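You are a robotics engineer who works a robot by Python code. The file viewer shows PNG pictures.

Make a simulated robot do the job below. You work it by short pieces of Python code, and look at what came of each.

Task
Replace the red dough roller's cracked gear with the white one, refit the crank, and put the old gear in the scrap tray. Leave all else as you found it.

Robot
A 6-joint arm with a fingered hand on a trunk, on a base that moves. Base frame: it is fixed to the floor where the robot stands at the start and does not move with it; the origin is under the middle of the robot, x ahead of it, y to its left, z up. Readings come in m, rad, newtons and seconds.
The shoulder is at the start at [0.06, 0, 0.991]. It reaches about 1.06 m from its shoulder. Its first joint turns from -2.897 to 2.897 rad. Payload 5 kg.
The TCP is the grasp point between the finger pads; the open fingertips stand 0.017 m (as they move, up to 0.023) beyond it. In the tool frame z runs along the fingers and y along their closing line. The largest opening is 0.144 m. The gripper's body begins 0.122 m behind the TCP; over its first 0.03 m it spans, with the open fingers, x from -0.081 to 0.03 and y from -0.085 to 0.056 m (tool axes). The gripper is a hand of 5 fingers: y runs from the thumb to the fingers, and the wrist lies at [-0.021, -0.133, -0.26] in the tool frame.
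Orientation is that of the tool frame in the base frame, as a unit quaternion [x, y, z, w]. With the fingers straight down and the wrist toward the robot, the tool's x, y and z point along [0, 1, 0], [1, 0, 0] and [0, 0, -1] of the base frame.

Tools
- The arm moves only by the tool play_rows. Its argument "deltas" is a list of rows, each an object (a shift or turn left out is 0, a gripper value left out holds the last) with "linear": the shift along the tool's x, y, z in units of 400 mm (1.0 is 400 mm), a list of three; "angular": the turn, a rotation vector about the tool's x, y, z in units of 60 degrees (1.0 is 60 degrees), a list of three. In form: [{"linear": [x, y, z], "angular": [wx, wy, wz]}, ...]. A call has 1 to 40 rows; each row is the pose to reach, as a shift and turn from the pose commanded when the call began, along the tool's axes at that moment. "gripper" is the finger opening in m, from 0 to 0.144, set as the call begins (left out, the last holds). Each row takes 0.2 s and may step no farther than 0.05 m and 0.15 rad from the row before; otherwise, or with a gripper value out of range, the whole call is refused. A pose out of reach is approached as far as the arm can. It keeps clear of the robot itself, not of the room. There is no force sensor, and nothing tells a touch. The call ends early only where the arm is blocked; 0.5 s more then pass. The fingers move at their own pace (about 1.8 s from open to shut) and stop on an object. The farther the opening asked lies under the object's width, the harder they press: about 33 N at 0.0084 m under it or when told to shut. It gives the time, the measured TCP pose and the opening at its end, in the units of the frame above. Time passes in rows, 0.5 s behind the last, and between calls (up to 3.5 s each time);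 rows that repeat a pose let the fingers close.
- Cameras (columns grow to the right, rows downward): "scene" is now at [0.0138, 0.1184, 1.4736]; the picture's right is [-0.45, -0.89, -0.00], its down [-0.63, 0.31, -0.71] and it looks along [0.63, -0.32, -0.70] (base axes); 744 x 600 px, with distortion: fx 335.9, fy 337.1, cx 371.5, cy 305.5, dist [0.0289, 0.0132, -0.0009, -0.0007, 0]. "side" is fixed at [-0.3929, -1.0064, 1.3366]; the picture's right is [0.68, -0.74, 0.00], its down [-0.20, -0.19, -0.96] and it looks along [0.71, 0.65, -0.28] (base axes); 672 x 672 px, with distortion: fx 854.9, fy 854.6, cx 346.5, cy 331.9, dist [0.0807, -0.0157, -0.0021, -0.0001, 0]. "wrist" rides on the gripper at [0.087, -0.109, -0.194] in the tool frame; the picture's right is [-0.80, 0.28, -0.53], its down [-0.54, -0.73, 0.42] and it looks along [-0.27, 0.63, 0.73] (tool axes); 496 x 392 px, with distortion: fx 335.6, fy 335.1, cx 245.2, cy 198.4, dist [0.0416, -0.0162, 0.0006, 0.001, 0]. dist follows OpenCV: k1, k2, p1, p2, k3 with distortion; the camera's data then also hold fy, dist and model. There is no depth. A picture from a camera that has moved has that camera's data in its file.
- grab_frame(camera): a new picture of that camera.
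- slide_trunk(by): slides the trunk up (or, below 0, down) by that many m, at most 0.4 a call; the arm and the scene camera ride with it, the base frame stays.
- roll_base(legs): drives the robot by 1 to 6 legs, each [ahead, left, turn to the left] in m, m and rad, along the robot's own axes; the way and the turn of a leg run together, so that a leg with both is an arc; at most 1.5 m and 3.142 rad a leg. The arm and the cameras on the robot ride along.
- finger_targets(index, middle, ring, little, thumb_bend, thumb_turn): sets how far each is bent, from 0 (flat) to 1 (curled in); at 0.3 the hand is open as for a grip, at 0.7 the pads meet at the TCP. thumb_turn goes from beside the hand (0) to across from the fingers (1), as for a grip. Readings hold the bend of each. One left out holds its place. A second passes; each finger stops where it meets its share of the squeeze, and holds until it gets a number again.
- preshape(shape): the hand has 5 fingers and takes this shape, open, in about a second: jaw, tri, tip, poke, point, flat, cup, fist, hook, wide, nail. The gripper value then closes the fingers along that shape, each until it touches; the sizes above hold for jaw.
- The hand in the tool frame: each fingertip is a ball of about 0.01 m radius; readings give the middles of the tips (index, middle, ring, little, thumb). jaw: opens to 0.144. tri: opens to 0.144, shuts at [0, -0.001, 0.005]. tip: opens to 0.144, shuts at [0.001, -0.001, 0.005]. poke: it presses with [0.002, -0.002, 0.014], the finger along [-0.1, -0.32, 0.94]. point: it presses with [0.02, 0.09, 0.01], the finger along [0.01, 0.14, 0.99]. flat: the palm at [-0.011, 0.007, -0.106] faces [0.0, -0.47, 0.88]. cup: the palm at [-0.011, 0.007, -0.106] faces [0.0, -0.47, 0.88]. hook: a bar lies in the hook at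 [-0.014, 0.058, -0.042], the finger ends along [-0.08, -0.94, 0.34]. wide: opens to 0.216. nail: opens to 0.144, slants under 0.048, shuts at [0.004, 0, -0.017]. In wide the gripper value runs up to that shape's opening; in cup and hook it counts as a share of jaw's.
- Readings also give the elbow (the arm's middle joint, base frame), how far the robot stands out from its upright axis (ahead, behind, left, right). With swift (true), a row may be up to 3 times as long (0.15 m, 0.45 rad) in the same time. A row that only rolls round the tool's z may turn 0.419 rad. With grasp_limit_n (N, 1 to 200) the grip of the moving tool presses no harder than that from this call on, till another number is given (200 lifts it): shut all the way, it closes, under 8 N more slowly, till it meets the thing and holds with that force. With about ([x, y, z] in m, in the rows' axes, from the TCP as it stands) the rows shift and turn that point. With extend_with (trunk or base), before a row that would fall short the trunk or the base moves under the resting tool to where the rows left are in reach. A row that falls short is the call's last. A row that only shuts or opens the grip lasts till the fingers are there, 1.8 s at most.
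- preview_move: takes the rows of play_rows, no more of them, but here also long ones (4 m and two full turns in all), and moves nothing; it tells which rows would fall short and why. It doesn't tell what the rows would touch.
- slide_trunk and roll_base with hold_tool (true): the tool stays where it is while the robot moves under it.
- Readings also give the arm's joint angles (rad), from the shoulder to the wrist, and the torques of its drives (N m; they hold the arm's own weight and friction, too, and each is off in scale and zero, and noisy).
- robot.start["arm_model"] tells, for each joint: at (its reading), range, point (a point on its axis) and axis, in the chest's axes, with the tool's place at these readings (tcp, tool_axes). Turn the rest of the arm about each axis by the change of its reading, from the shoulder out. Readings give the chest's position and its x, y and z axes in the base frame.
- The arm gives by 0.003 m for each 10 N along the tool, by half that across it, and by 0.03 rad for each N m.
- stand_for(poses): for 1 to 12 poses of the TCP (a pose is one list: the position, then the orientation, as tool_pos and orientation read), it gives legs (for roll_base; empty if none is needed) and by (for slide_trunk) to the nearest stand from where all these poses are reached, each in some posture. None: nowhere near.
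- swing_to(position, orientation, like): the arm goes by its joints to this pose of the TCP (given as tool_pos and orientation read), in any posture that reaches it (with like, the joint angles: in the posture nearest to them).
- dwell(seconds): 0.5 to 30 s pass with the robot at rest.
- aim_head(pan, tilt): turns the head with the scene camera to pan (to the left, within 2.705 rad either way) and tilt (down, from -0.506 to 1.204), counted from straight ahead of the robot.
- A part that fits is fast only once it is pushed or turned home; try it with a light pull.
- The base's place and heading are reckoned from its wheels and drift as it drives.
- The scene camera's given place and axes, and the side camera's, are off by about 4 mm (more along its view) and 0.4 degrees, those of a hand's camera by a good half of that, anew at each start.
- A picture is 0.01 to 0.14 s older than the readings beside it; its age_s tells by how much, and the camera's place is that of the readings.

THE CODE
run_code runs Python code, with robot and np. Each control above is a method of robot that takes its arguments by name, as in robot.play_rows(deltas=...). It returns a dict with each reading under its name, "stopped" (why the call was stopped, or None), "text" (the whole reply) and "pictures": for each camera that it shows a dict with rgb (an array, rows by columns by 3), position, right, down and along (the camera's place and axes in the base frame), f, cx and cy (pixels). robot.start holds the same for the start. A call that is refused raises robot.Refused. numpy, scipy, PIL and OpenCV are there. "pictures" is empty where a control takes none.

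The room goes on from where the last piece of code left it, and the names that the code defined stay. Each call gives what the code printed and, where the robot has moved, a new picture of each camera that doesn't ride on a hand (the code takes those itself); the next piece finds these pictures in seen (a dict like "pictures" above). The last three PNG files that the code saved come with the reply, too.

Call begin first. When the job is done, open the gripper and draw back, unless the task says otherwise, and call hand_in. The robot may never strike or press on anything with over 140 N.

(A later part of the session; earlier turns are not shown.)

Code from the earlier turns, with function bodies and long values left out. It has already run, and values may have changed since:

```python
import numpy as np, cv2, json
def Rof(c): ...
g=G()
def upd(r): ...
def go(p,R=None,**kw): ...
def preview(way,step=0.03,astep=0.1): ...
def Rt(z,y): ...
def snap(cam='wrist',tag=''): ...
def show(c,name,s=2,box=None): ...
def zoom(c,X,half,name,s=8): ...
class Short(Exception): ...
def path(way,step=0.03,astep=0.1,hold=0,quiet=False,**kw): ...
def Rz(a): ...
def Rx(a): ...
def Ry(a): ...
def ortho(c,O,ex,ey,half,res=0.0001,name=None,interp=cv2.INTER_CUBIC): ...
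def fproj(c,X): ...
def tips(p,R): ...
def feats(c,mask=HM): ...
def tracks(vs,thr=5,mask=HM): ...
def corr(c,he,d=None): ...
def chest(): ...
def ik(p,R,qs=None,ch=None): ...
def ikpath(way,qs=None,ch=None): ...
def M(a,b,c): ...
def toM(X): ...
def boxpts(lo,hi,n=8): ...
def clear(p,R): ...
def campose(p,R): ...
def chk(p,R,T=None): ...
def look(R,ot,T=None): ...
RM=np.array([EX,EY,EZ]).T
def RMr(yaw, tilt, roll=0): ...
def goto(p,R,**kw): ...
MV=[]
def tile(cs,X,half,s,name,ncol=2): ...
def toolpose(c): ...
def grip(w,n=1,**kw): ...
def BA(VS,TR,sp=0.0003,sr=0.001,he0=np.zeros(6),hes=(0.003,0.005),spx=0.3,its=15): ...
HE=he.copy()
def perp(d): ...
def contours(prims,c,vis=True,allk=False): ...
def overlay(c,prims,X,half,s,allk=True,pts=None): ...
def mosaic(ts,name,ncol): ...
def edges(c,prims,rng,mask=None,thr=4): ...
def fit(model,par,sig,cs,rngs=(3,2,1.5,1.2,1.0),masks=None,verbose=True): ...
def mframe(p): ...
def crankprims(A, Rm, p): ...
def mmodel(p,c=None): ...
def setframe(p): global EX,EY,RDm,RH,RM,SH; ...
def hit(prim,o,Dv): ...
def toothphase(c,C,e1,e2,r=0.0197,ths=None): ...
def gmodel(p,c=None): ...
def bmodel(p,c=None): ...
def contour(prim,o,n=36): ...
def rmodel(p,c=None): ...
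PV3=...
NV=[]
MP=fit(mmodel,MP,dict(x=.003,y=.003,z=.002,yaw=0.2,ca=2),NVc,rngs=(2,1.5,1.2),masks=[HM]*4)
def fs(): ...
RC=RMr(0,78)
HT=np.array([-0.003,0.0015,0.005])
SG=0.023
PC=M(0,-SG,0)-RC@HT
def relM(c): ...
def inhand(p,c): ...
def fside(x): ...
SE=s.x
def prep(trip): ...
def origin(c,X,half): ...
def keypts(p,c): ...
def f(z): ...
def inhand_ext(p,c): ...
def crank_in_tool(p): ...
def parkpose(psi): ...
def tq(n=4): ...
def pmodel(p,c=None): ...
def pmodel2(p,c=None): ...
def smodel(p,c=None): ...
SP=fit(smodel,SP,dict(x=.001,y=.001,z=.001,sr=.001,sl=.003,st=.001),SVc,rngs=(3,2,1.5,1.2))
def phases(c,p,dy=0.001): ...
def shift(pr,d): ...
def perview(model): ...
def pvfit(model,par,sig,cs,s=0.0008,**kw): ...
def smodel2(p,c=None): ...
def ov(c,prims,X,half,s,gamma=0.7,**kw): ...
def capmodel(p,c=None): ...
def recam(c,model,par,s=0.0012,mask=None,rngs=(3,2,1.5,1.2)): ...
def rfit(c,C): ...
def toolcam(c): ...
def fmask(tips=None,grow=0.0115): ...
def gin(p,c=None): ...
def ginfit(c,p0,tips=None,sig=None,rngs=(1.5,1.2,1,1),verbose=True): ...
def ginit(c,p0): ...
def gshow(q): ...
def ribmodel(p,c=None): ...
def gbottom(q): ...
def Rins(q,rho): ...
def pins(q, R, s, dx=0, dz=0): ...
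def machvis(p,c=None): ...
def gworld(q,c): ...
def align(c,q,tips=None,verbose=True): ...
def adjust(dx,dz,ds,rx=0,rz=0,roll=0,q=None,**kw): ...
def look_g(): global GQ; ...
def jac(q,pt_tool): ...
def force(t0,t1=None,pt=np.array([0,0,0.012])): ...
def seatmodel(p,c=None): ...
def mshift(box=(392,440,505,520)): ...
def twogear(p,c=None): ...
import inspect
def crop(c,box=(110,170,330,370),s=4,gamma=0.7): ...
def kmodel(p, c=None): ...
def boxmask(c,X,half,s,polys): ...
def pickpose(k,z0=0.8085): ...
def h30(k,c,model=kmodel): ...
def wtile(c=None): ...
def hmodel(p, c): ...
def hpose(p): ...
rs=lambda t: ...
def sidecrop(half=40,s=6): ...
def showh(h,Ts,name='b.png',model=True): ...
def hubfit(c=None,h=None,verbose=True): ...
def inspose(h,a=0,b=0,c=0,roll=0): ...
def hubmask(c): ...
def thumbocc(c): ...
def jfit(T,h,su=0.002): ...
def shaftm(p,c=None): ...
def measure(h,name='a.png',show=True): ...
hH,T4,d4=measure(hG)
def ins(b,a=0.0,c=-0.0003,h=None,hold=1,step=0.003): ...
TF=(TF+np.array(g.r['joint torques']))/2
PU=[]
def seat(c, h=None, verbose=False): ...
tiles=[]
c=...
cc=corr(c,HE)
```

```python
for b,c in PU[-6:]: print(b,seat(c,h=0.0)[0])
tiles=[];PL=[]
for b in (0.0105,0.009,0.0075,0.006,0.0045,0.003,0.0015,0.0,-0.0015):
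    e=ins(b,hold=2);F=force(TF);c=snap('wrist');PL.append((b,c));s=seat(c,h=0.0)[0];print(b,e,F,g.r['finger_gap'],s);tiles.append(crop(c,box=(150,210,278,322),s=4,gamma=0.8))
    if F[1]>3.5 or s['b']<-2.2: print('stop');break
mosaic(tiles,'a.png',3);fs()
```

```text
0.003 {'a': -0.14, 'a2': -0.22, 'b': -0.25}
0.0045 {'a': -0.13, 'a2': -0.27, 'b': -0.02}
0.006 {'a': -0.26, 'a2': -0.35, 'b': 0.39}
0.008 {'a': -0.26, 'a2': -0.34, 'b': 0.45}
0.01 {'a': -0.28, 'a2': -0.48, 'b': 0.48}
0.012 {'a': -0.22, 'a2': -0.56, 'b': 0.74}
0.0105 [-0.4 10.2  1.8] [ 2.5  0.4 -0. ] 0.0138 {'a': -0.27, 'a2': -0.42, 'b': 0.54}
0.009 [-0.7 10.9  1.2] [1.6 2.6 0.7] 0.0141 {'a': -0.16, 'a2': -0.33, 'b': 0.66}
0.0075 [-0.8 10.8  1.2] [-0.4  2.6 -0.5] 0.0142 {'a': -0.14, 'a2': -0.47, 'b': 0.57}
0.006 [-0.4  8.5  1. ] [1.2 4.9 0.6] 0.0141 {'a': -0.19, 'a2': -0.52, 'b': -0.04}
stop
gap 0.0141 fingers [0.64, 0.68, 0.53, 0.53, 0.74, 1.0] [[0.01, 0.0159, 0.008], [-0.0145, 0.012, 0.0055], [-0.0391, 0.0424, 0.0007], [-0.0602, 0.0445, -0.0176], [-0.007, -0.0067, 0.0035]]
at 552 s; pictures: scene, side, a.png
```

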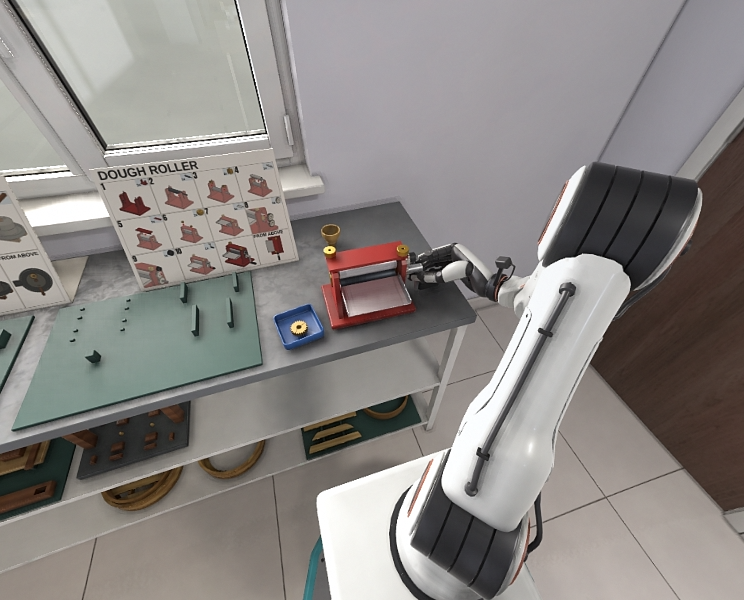

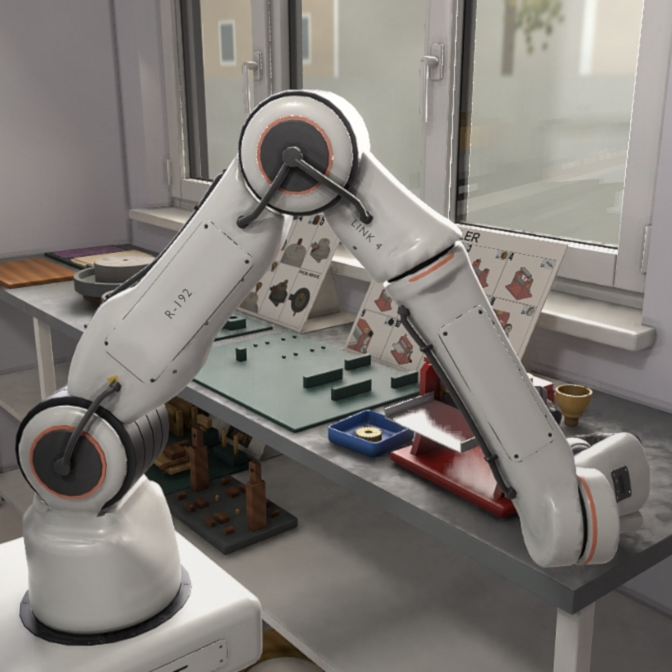

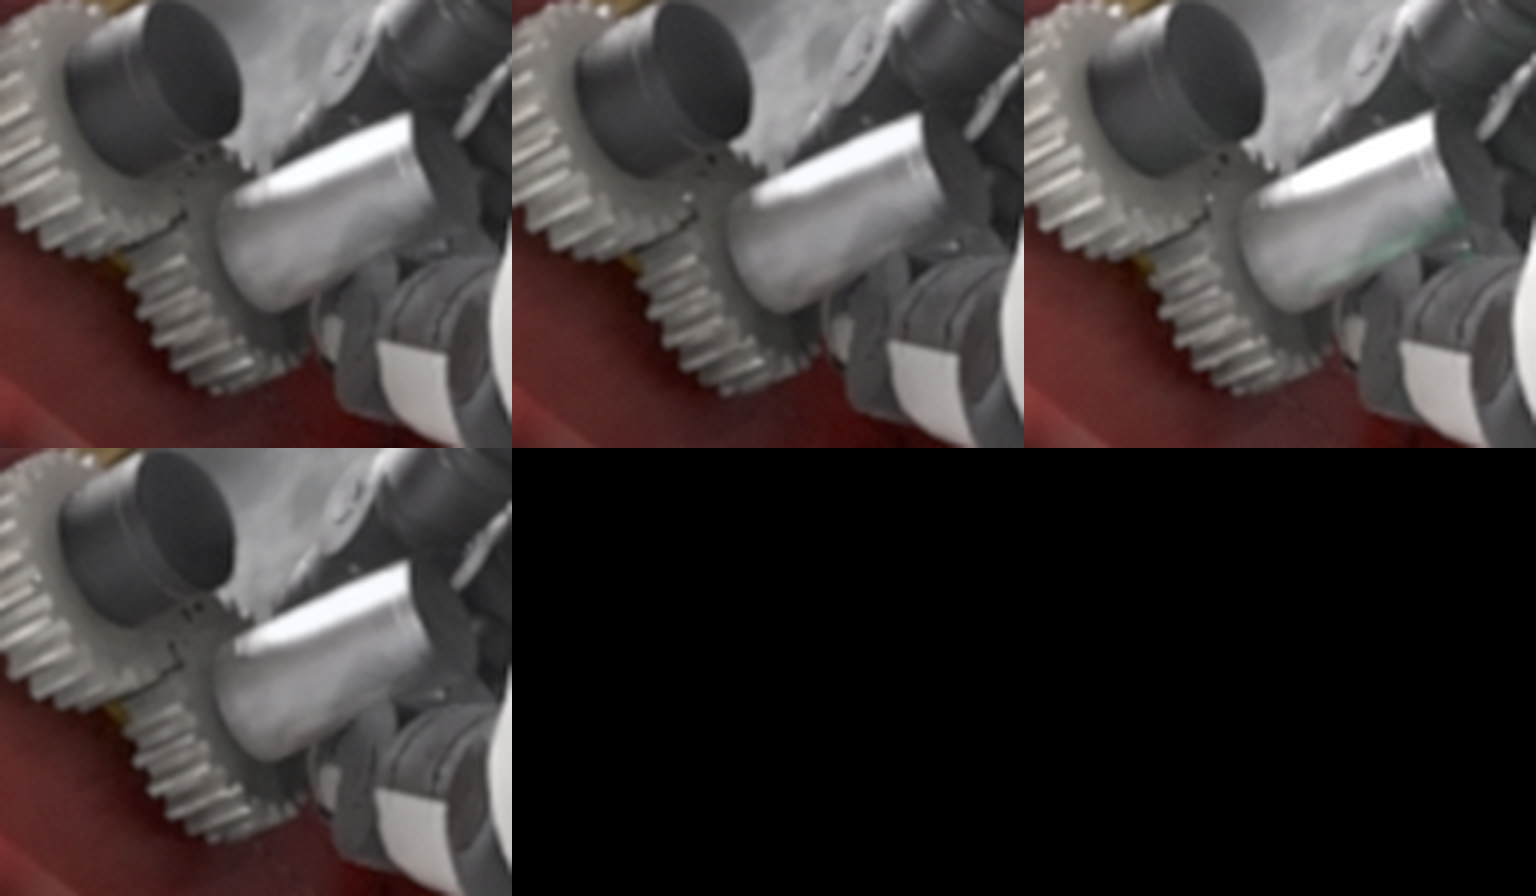

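```python
tiles=[];s0=0.0
for b in (0.005,0.004,0.003,0.002,0.001,0.0,-0.001,-0.002):
    e=ins(b,hold=2);F=force(TF);c=snap('wrist');PL.append((b,c))
    cands=[seat(c,h=s0+dd) for dd in (0,)]
    s=cands[0][0];s0=s['b']/1000;print(b,e,F,g.r['finger_gap'],s)
    cc=corr(c,HE);cc['gamma']=0.8;tiles.append(overlay(cc,cands[0][1],M(0,-0.015,0.008),60,4))
    if F[1]>8.5 or s['b']<-2.5: print('stop');break
mosaic(tiles,'a.png',3);fs()
```

```text
0.005 [1.4 5.1 0.4] [ 7.6  0.2 -4.8] 0.0158 {'a': -0.32, 'a2': -0.12, 'b': 0.95}
0.004 [ 0.9  5.9 -0.8] [ 6.6  0.8 -6.2] 0.0149 {'a': -0.21, 'a2': -0.18, 'b': 2.75}
0.003 [ 0.4  5.6 -0.8] [ 7.   2.7 -5.8] 0.0149 {'a': -0.27, 'a2': -0.3, 'b': 2.94}
0.002 [-0.2  3.4 -0.5] [ 5.   2.9 -5. ] 0.0149 {'a': -0.23, 'a2': -0.29, 'b': 2.01}
0.001 [-0.3  1.6 -2. ] [ 3.5  2.3 -4.5] 0.0148 {'a': -0.08, 'a2': -0.32, 'b': 0.6}
0.0 [ 0.3  1.1 -1.6] [ 3.7  2.6 -4.3] 0.0149 {'a': -0.14, 'a2': -0.29, 'b': -0.02}
-0.001 [ 0.3  0.6 -1.7] [ 4.4  3.1 -4.4] 0.0149 {'a': -0.12, 'a2': -0.32, 'b': -0.67}
-0.002 [-1.   1.3 -0.1] [ 4.9  3.3 -6.2] 0.0149 {'a': -0.13, 'a2': -0.31, 'b': -0.86}
gap 0.0149 fingers [0.65, 0.71, 0.53, 0.53, 0.68, 1.0] [[0.009, 0.016, 0.0078], [-0.015, 0.0047, 0.0021], [-0.0391, 0.0424, 0.0007], [-0.0602, 0.0445, -0.0176], [-0.0027, -0.0114, 0.0022]]
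at 558 s; pictures: scene, side, a.png
```

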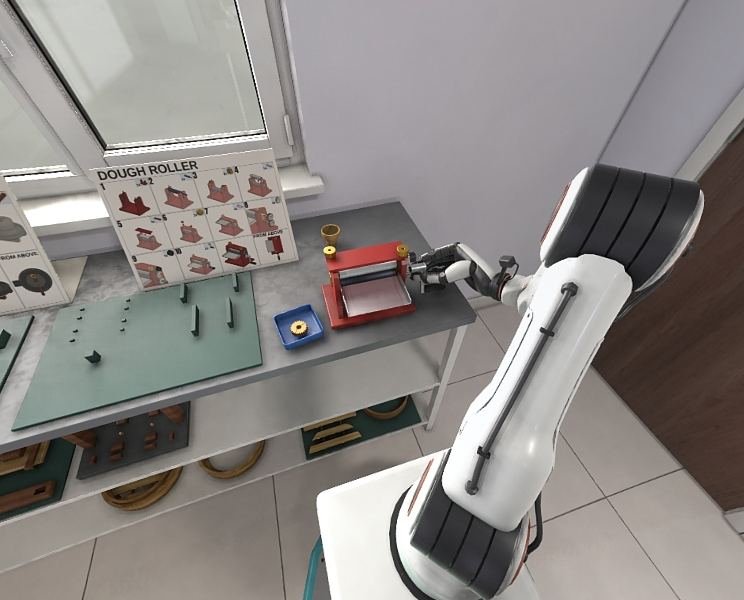

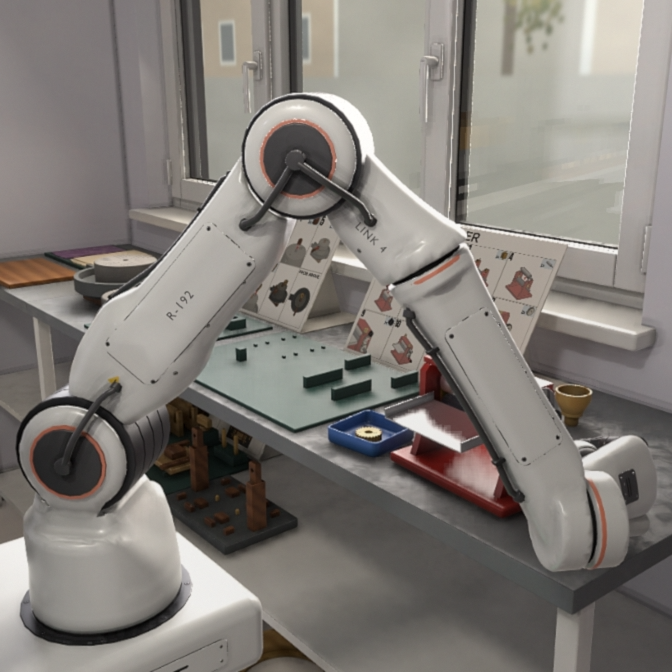

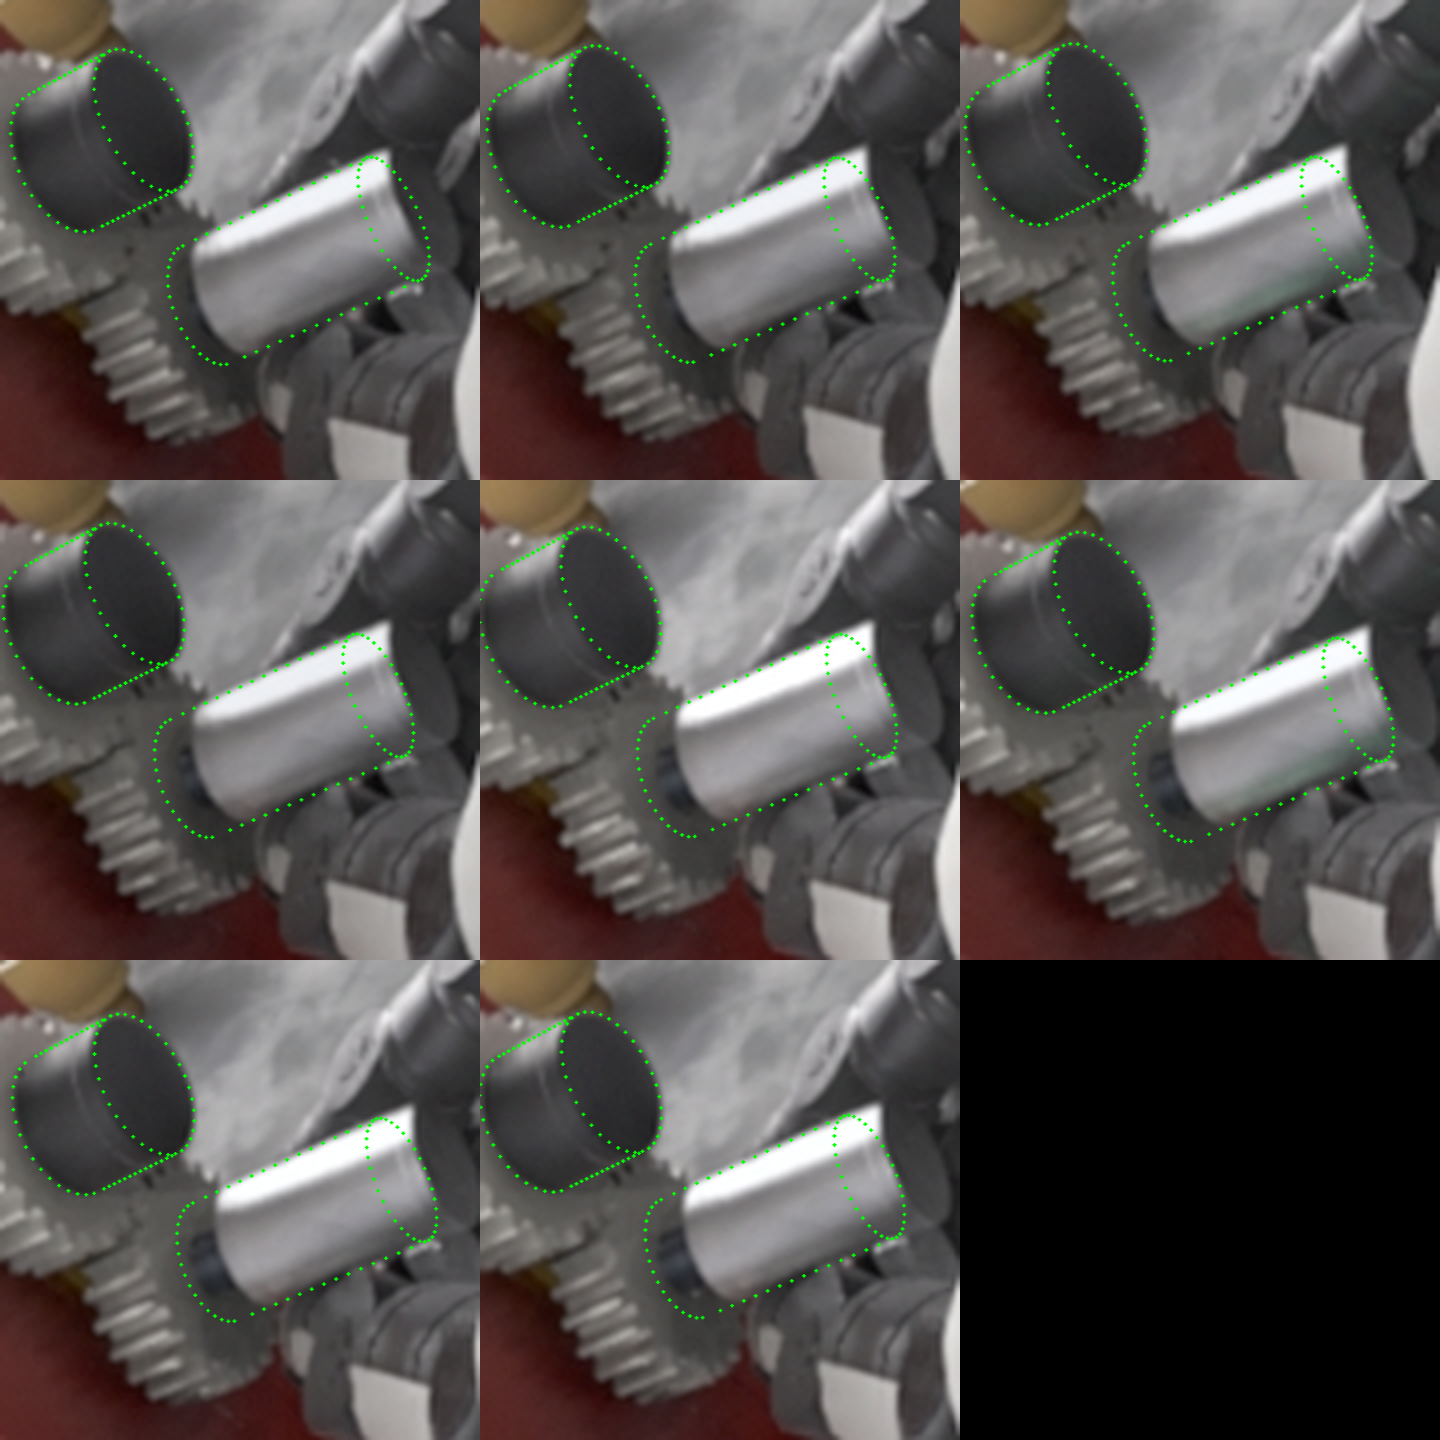

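```python
tiles=[]
def scrop(half=30,s=8):
    c=snap('scene');c['gamma']=0.7;return overlay(c,None,M(0,-0.035,-0.02),half,s)
tiles+=[crop(snap('wrist'),box=(150,200,310,360),s=3,gamma=0.8),scrop()]
for (i_,m_,t_) in [(0.64,0.68,0.67),(0.60,0.62,0.62),(0.53,0.53,0.53)]:
    upd(robot.finger_targets(index=i_,middle=m_,thumb_bend=t_));fs();print(force(TF))
    if m_!=0.68: tiles+=[crop(snap('wrist'),box=(150,200,310,360),s=3,gamma=0.8),scrop()]
mosaic(tiles[0::2]+tiles[1::2],'a.png',3)
```

```text
gap 0.0149 fingers [0.64, 0.71, 0.53, 0.53, 0.7, 1.0] [[0.009, 0.016, 0.0078], [-0.0155, 0.0089, 0.0037], [-0.0391, 0.0424, 0.0007], [-0.0602, 0.0445, -0.0176], [-0.0051, -0.0105, 0.0028]]
[ 1.1  0.1 -2.6]
gap 0.0421 fingers [0.58, 0.62, 0.53, 0.53, 0.61, 1.0] [[0.009, 0.0295, 0.0073], [-0.0153, 0.0245, 0.0048], [-0.0391, 0.0424, 0.0007], [-0.0602, 0.0445, -0.0176], [-0.0013, -0.0272, 0.005]]
[ 0.7 -0.6  1.4]
gap 0.0676 fingers [0.53, 0.53, 0.53, 0.53, 0.54, 1.0] [[0.0086, 0.0404, 0.0068], [-0.0145, 0.0401, 0.0049], [-0.0391, 0.0424, 0.0007], [-0.0602, 0.0445, -0.0176], [-0.0031, -0.0421, 0.0033]]
[ 1.9 -0.3  0.8]
at 561 s; pictures: scene, side, a.png
```

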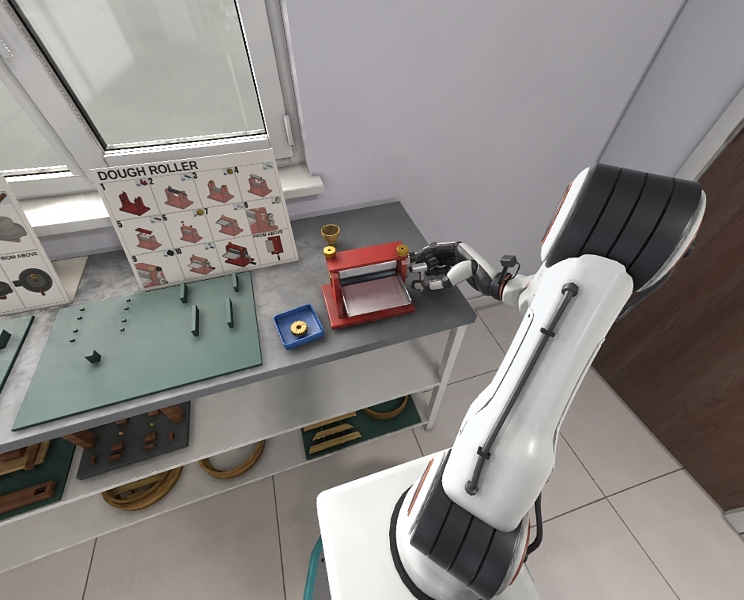

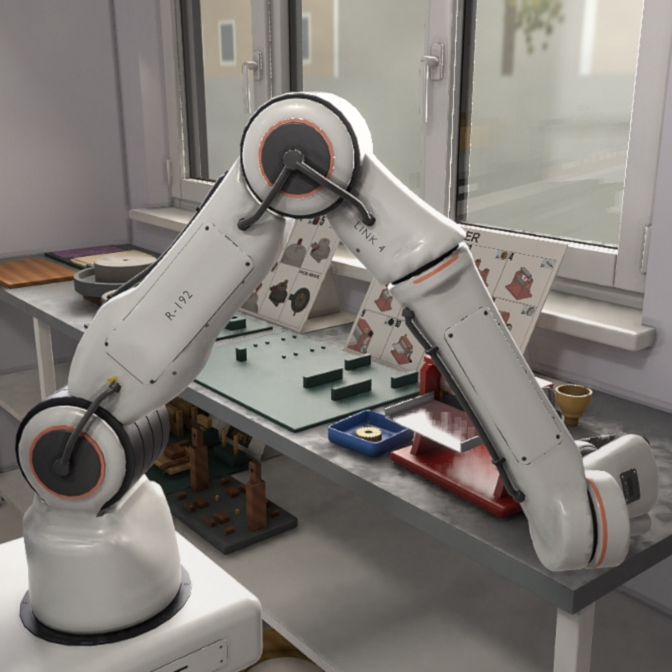

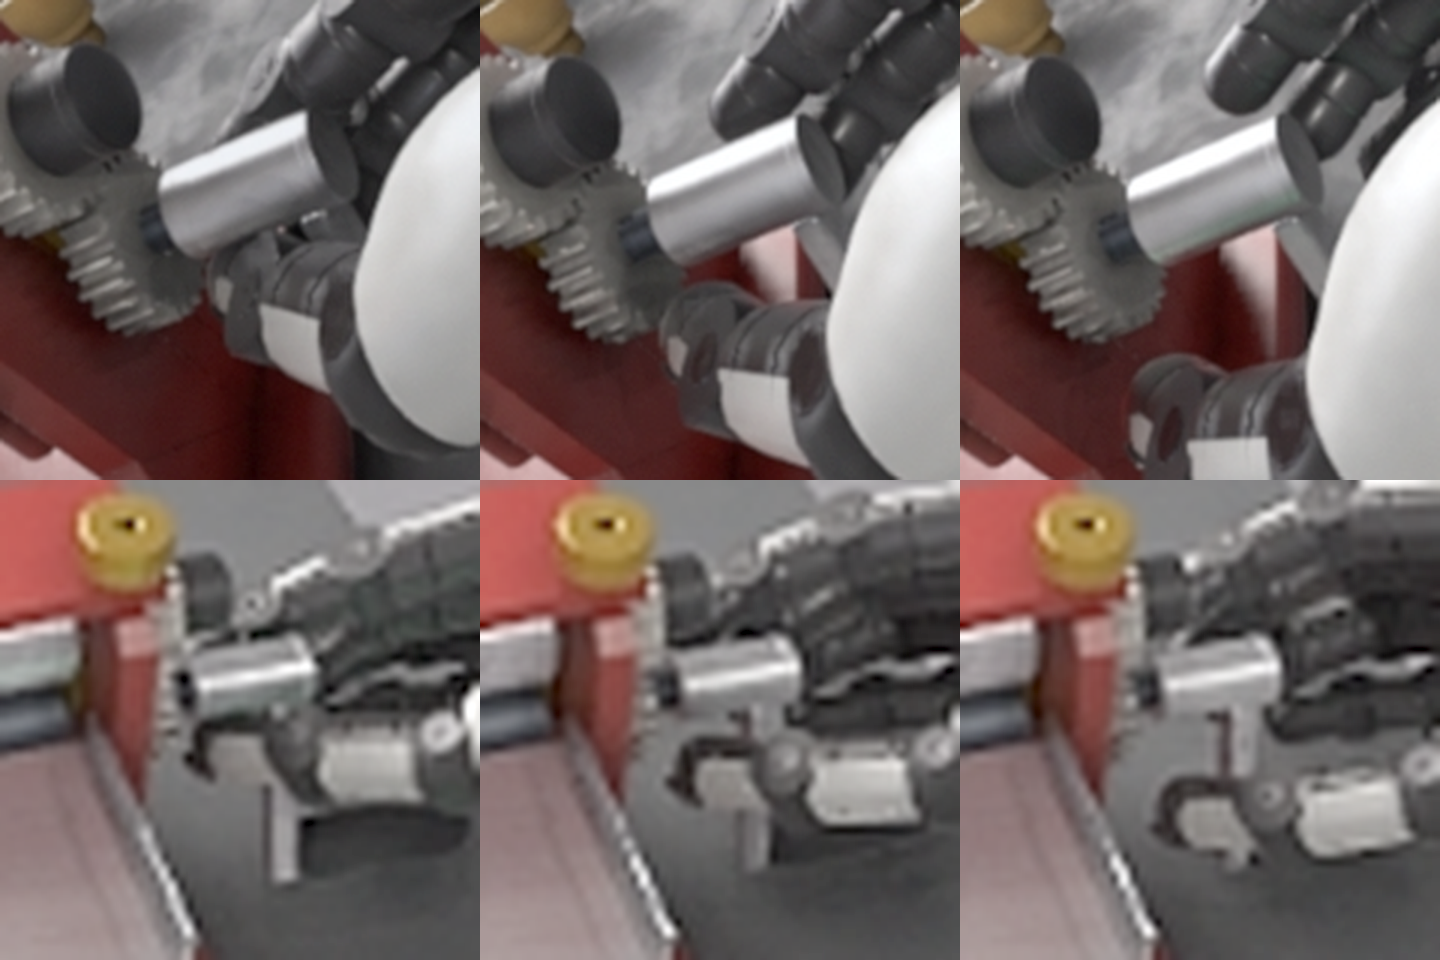

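```python
p0=g.pc.copy();R0=g.Rc.copy()
go(p0-0.03*RM[:,1]+np.array([0,0,0.003]),R0,step=0.006,hold=1);print(force(TF));t0=scrop()
go(p0-0.075*RM[:,1]+np.array([0,0,0.02]),R0,step=0.01,hold=2);print(force(TF));t1=scrop()
W0=snap('wrist');W0s=snap('scene')
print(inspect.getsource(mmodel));print(PV3);print(type(NV),type(MV),len(NV),len(MV))
print([ (c['cam'],np.round(c['pc'],3)) for c in NV],[ (c['cam'],np.round(c['pc'],3)) for c in MV])
mosaic([t0,t1,crop(W0,box=(60,200,220,360),s=3,gamma=0.8)],'a.png',3)
```

```text
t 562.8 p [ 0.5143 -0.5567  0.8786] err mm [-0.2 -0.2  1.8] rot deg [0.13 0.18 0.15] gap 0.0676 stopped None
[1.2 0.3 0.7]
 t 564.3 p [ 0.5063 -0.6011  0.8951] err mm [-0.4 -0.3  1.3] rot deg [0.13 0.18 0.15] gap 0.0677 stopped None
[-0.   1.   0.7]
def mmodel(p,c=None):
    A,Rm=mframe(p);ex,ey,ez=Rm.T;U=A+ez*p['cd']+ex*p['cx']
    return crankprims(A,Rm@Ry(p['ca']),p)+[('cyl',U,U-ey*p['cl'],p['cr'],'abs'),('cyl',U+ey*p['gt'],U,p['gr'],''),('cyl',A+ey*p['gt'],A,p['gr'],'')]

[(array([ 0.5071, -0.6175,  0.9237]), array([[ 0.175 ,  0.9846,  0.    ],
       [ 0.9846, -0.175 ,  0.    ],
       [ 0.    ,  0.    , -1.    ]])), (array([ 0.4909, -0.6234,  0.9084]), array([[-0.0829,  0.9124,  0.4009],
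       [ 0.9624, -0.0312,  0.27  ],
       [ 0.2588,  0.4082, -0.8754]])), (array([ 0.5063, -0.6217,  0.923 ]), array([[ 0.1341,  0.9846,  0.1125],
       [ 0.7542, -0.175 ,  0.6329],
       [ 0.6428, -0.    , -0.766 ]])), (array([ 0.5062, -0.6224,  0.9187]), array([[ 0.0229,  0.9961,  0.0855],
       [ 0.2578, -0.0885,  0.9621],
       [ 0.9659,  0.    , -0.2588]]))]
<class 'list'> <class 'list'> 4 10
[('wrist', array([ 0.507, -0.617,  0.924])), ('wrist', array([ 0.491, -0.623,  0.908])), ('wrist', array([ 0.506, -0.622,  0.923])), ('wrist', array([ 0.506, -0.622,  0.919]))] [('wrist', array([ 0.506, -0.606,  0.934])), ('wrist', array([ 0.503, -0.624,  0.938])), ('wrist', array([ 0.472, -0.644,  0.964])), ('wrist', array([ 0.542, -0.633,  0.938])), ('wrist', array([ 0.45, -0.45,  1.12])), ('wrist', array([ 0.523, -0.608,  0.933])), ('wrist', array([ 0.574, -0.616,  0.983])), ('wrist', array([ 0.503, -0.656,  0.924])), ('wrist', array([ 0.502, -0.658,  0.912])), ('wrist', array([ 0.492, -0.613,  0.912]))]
at 564 s; pictures: scene, side, a.png
```

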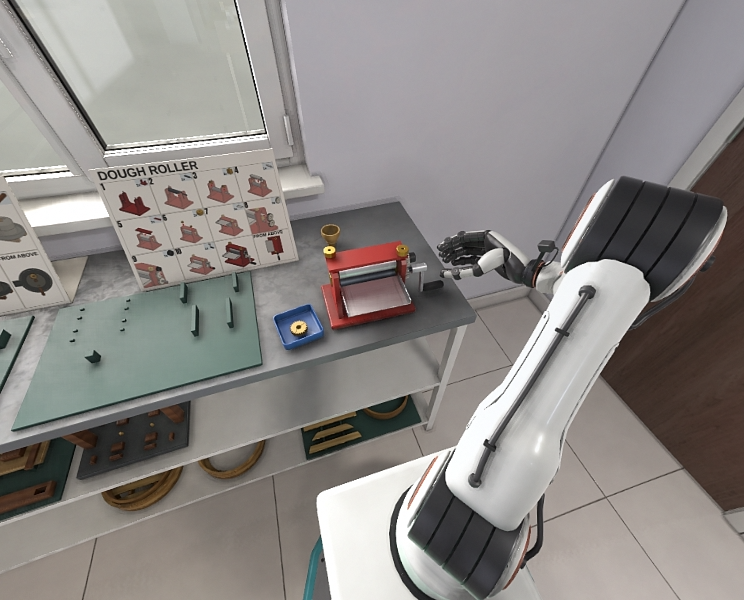

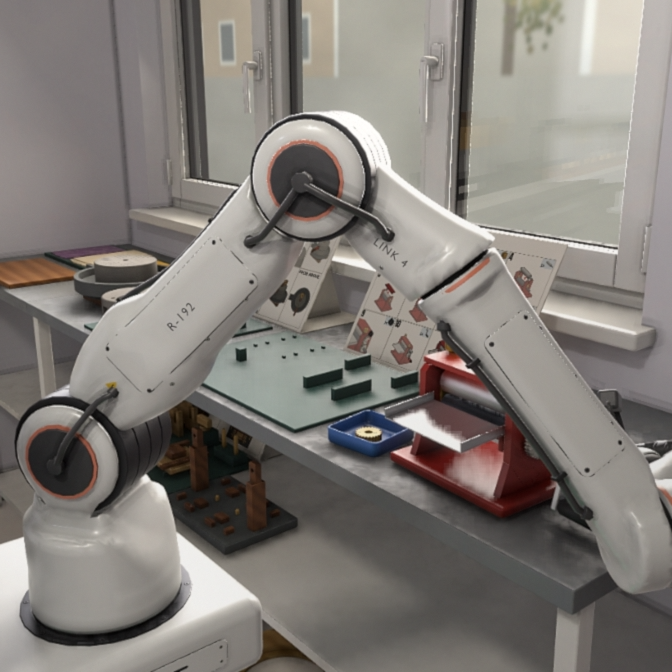

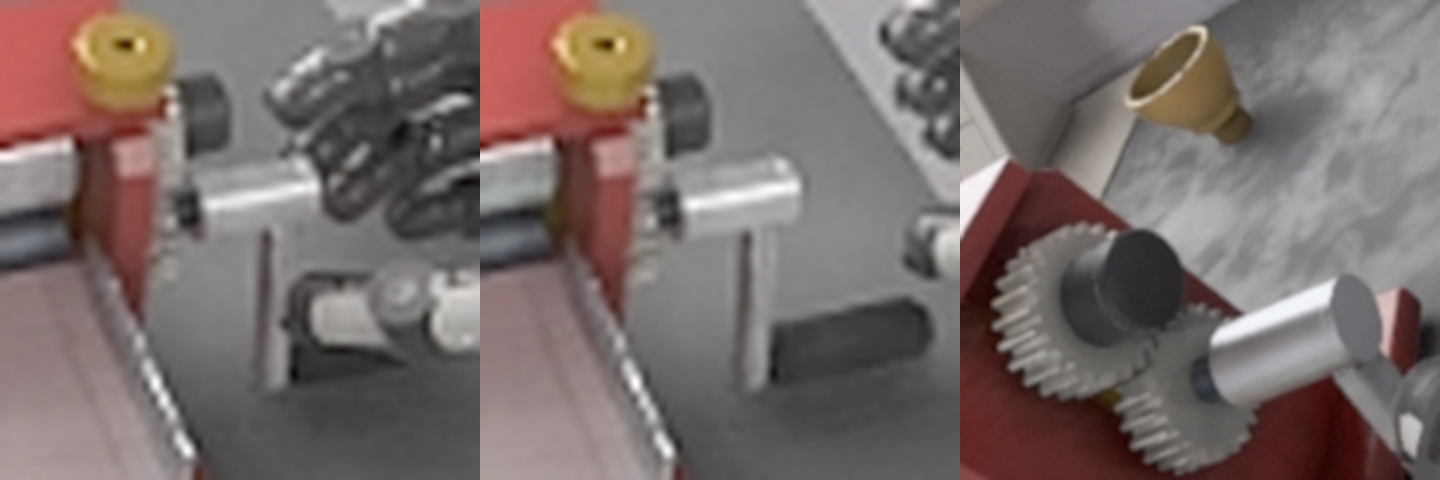

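```python
def cmodel(p,c=None):
    A=M(p['a'],p['b'],p['c']);R_=RM@Rx(p['px'])@Rz(p['pz'])@Ry(p['ca']);d=np.zeros(3)
    if c is not None and 'key' in c: d=Rof(c).T@np.array([p.get(c['key']+'u',0),p.get(c['key']+'v',0),p.get(c['key']+'w',0)])
    U=M(SP['cx'],0,SP['cd'])+d
    return crankprims(A+d,R_,{**MP,'hdr':0.0098})+[('cyl',U,U-RM[:,1]*MP['cl'],MP['cr'],'bs')]
def cfit(cs,p0,masks=None,free=('b','ca'),rngs=(3,2,1.5,1.2,1.0)):
    cc=[];p=dict(p0);sg={k:{'b':0.004,'ca':6,'px':1.5,'pz':1.5,'a':0.0005,'c':0.0005}[k] for k in free}
    for i,c in enumerate(cs):
        c2=corr(c,HE) if c['cam']=='wrist' else corr(c,SE) if c['cam']=='side' else dict(c);c2['key']='k%d'%i;c2['gamma']=0.75;cc.append(c2)
        for s in 'uv': p['k%d%s'%(i,s)]=0;sg['k%d%s'%(i,s)]=0.0012
    q=fit(cmodel,p,sg,cc,masks=masks,rngs=rngs,verbose=False);print({k:round(q[k]*(1000 if k in 'abc' else 1),2) for k in free});return q,cc
c0=dict(a=0,b=-0.0115,c=0,px=0,pz=0,ca=12)
q,cc=cfit([W0,W0s],c0,masks=[fmask(),None])
mosaic([overlay(cc[0],cmodel(q,cc[0]),M(0,-0.03,0),80,4),overlay(cc[1],cmodel(q,cc[1]),M(0,-0.04,-0.02),32,10)],'a.png',2)
```

```text
{'b': -12.08, 'ca': 12.43}
at 564 s; pictures: a.png
```

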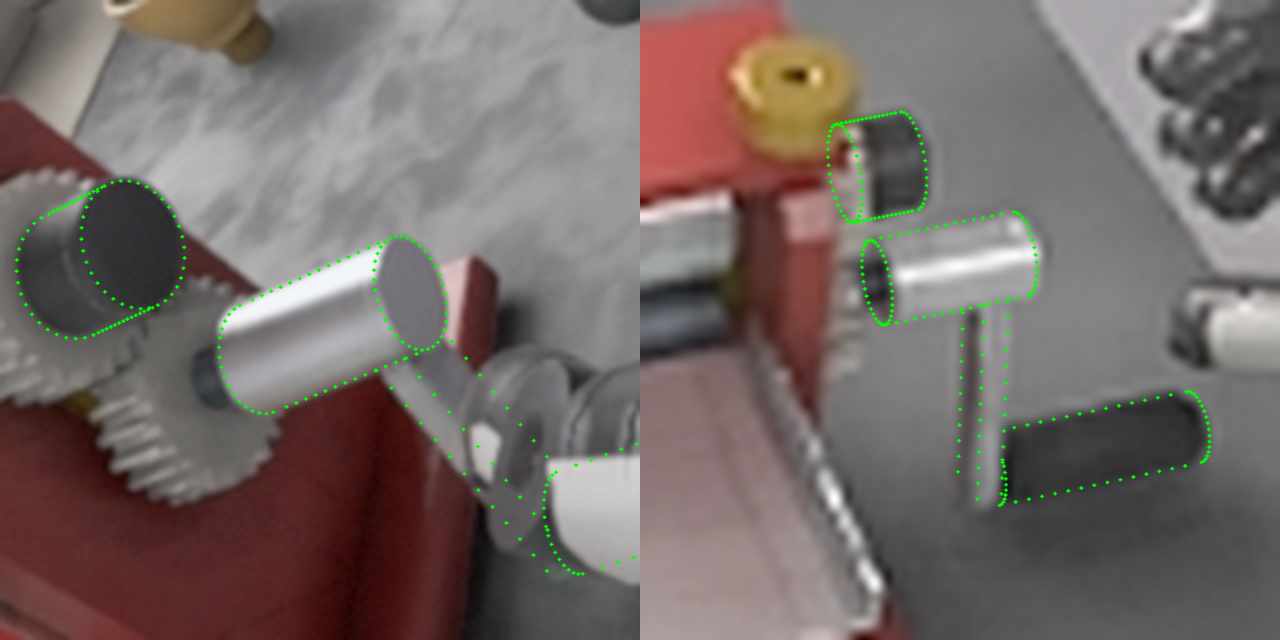

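```python
EYv=RM[:,1]
Pg=PC-0.012*EYv
ikpath([(Pg-0.075*EYv+np.array([0,0,0.01]),RC),(Pg,RC)])
upd(robot.preshape(shape='jaw'));grip(0.062,2,grasp_limit_n=32);fs()
go(Pg-0.07*EYv+np.array([0,0,0.008]),RC,step=0.01,astep=0.05,hold=1)
go(Pg-0.03*EYv,RC,step=0.008,hold=1);TF=np.array(g.r['joint torques'])
go(Pg+np.array([0,0,-0.0005]),RC,step=0.006,hold=2);print(force(TF))
W1=snap('wrist');W1s=snap('scene')
q1,cc=cfit([W1,W1s],{**c0,'b':q['b'],'ca':q['ca']},masks=[fmask(),None],free=('b',))
d=Rof(cc[0]).T@np.array([q1['k0u'],q1['k0v'],0]);tp,tR=toolpose(W1);print('grip point in tool',tR.T@(M(0,q1['b']-SG,0)+d-tp),'want',HT)
mosaic([overlay(cc[0],cmodel(q1,cc[0]),M(0,-0.03,0),80,4),overlay(cc[1],cmodel(q1,cc[1]),M(0,-0.04,-0.02),32,10)],'a.png',2)
```

```text
[ 0.506 -0.611  0.898] q [ 0.92  0.92  0.    1.37  0.63  2.   -1.54] e 0.0000  min|q6| 1.76 elbow [ 0.17 -0.55  1.17] wrist [ 0.33 -0.84  0.93]
[ 0.519 -0.538  0.888] q [ 0.84  0.82  0.    1.61  0.75  1.88 -1.59] e 0.0000  min|q6| 1.88 elbow [ 0.18 -0.52  1.2 ] wrist [ 0.34 -0.77  0.92]
gap 0.0618 jaw [0.53, 0.53, 0.53, 0.53, 0.53, 1.0] [[0.0094, 0.0412, 0.006], [-0.016, 0.0413, 0.0043], [-0.0391, 0.0424, 0.0003], [-0.0601, 0.0445, -0.0178], [0.0, -0.042, 0.004]]
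 t 569.4 p [ 0.5066 -0.6077  0.8964] err mm [-0.7 -1.2  0.6] rot deg [0.07 0.06 0.15] gap 0.0621 stopped None
 t 571.0 p [ 0.5133 -0.5673  0.8895] err mm [-0.8 -0.2  1.7] rot deg [0.07 0.06 0.15] gap 0.0621 stopped None
 t 572.7 p [ 0.5195 -0.5378  0.8895] err mm [ 0.2 -0.3  2.2] rot deg [0.07 0.06 0.15] gap 0.0621 stopped None
[ 0.4 -0.6  0.1]
{'b': -13.1}
grip point in tool [-0.004   0.0021  0.0067] want [-0.003   0.0015  0.005 ]
at 573 s; pictures: scene, side, a.png
```

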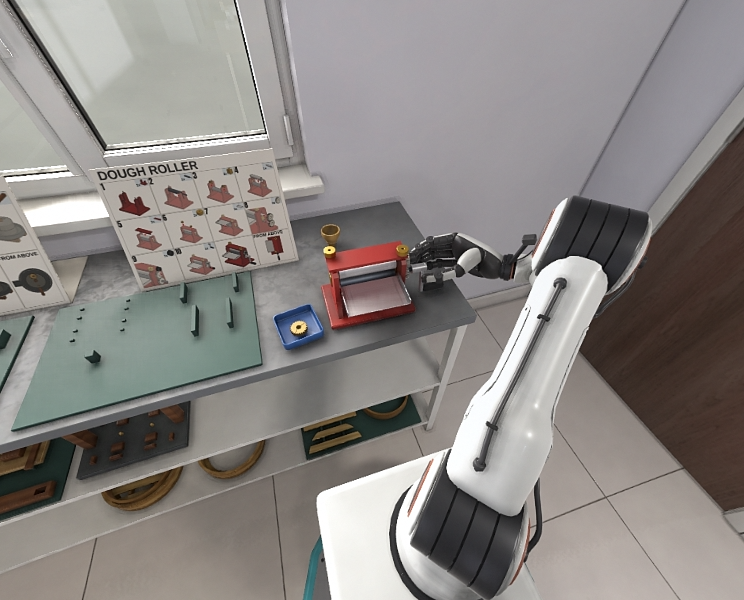

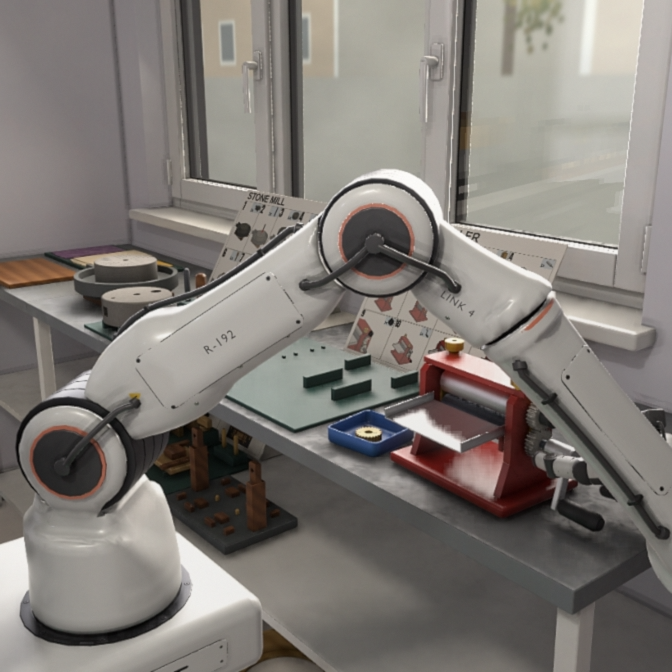

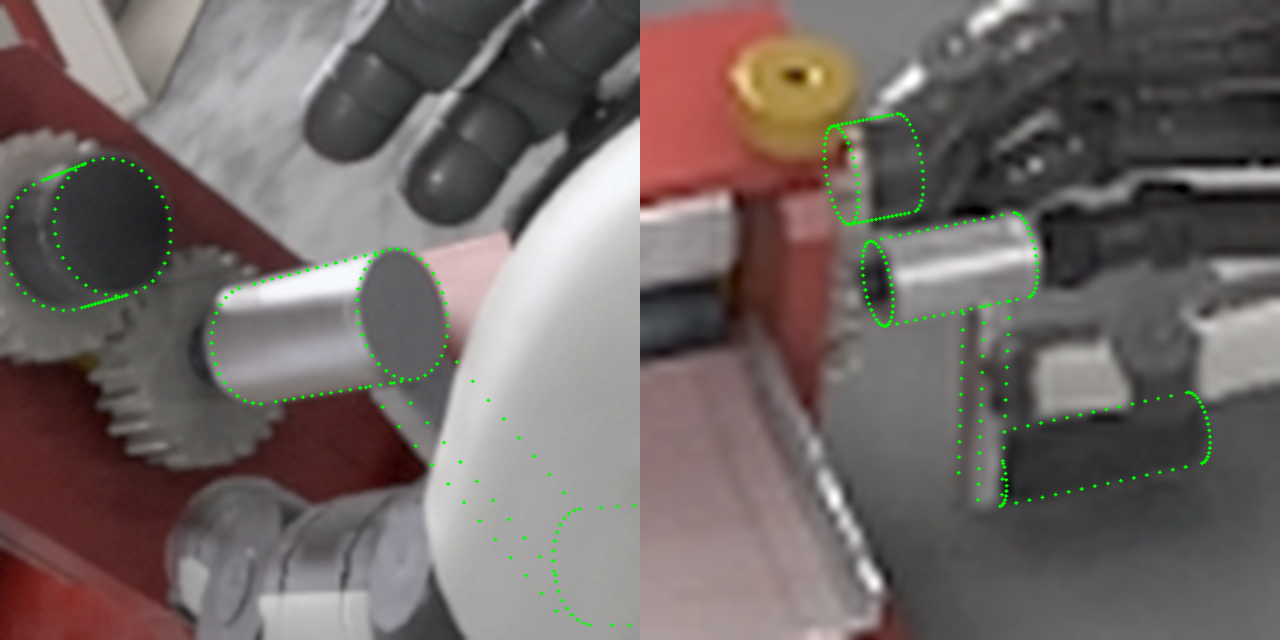

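```python
go(g.pc+np.array([0,0,-0.003])+0.001*EYv,RC,hold=2);TF=np.array(g.r['joint torques']);TF0=TF.copy()
tiles=[]
def sdcrop():
    c=corr(snap('side'),SE);c['gamma']=0.75;return overlay(c,None,M(0,-0.04,-0.03),60,4)
for (i_,m_,t_) in [(0.63,0.63,0.63),(0.675,0.685,0.66),(0.70,0.71,0.685),(0.72,0.73,0.705)]:
    upd(robot.finger_targets(index=i_,middle=m_,thumb_bend=t_));fs();print(force(TF))
    if i_>0.65: tiles+=[crop(snap('wrist'),box=(140,200,300,360),s=3,gamma=0.8),sdcrop()]
    if g.r['fingertips'][4][0]>0.0055: break
mosaic(tiles[0::2]+tiles[1::2],'a.png',len(tiles)//2)
```

```text
t 573.4 p [ 0.519  -0.5369  0.8861] err mm [-0.5 -0.4  1.8] rot deg [0.07 0.06 0.15] gap 0.0621 stopped None
gap 0.0326 fingers [0.63, 0.63, 0.53, 0.53, 0.62, 1.0] [[0.009, 0.0226, 0.0065], [-0.0159, 0.0227, 0.006], [-0.0391, 0.0424, 0.0003], [-0.0601, 0.0445, -0.0178], [0.0017, -0.0243, 0.0039]]
[-1.5 -1.2  0.3]
gap 0.0208 fingers [0.67, 0.68, 0.53, 0.53, 0.65, 1.0] [[0.0088, 0.0162, 0.006], [-0.0141, 0.014, 0.0056], [-0.0391, 0.0424, 0.0003], [-0.0601, 0.0445, -0.0178], [0.001, -0.0201, 0.0041]]
[ 0.7 -0.9  3.3]
gap 0.0201 fingers [0.63, 0.69, 0.53, 0.53, 0.69, 1.0] [[0.0094, 0.0163, 0.0076], [-0.0174, 0.012, 0.0053], [-0.0391, 0.0424, 0.0003], [-0.0601, 0.0445, -0.0178], [0.0, -0.018, 0.0061]]
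[-1.6 -2.3  4.6]
gap 0.0211 fingers [0.64, 0.68, 0.53, 0.53, 0.69, 1.0] [[0.0102, 0.0161, 0.0071], [-0.0155, 0.0147, 0.0061], [-0.0391, 0.0424, 0.0003], [-0.0601, 0.0445, -0.0178], [-0.0021, -0.0169, 0.0058]]
[-2.5 -1.   5.9]
at 577 s; pictures: scene, side, a.png
```

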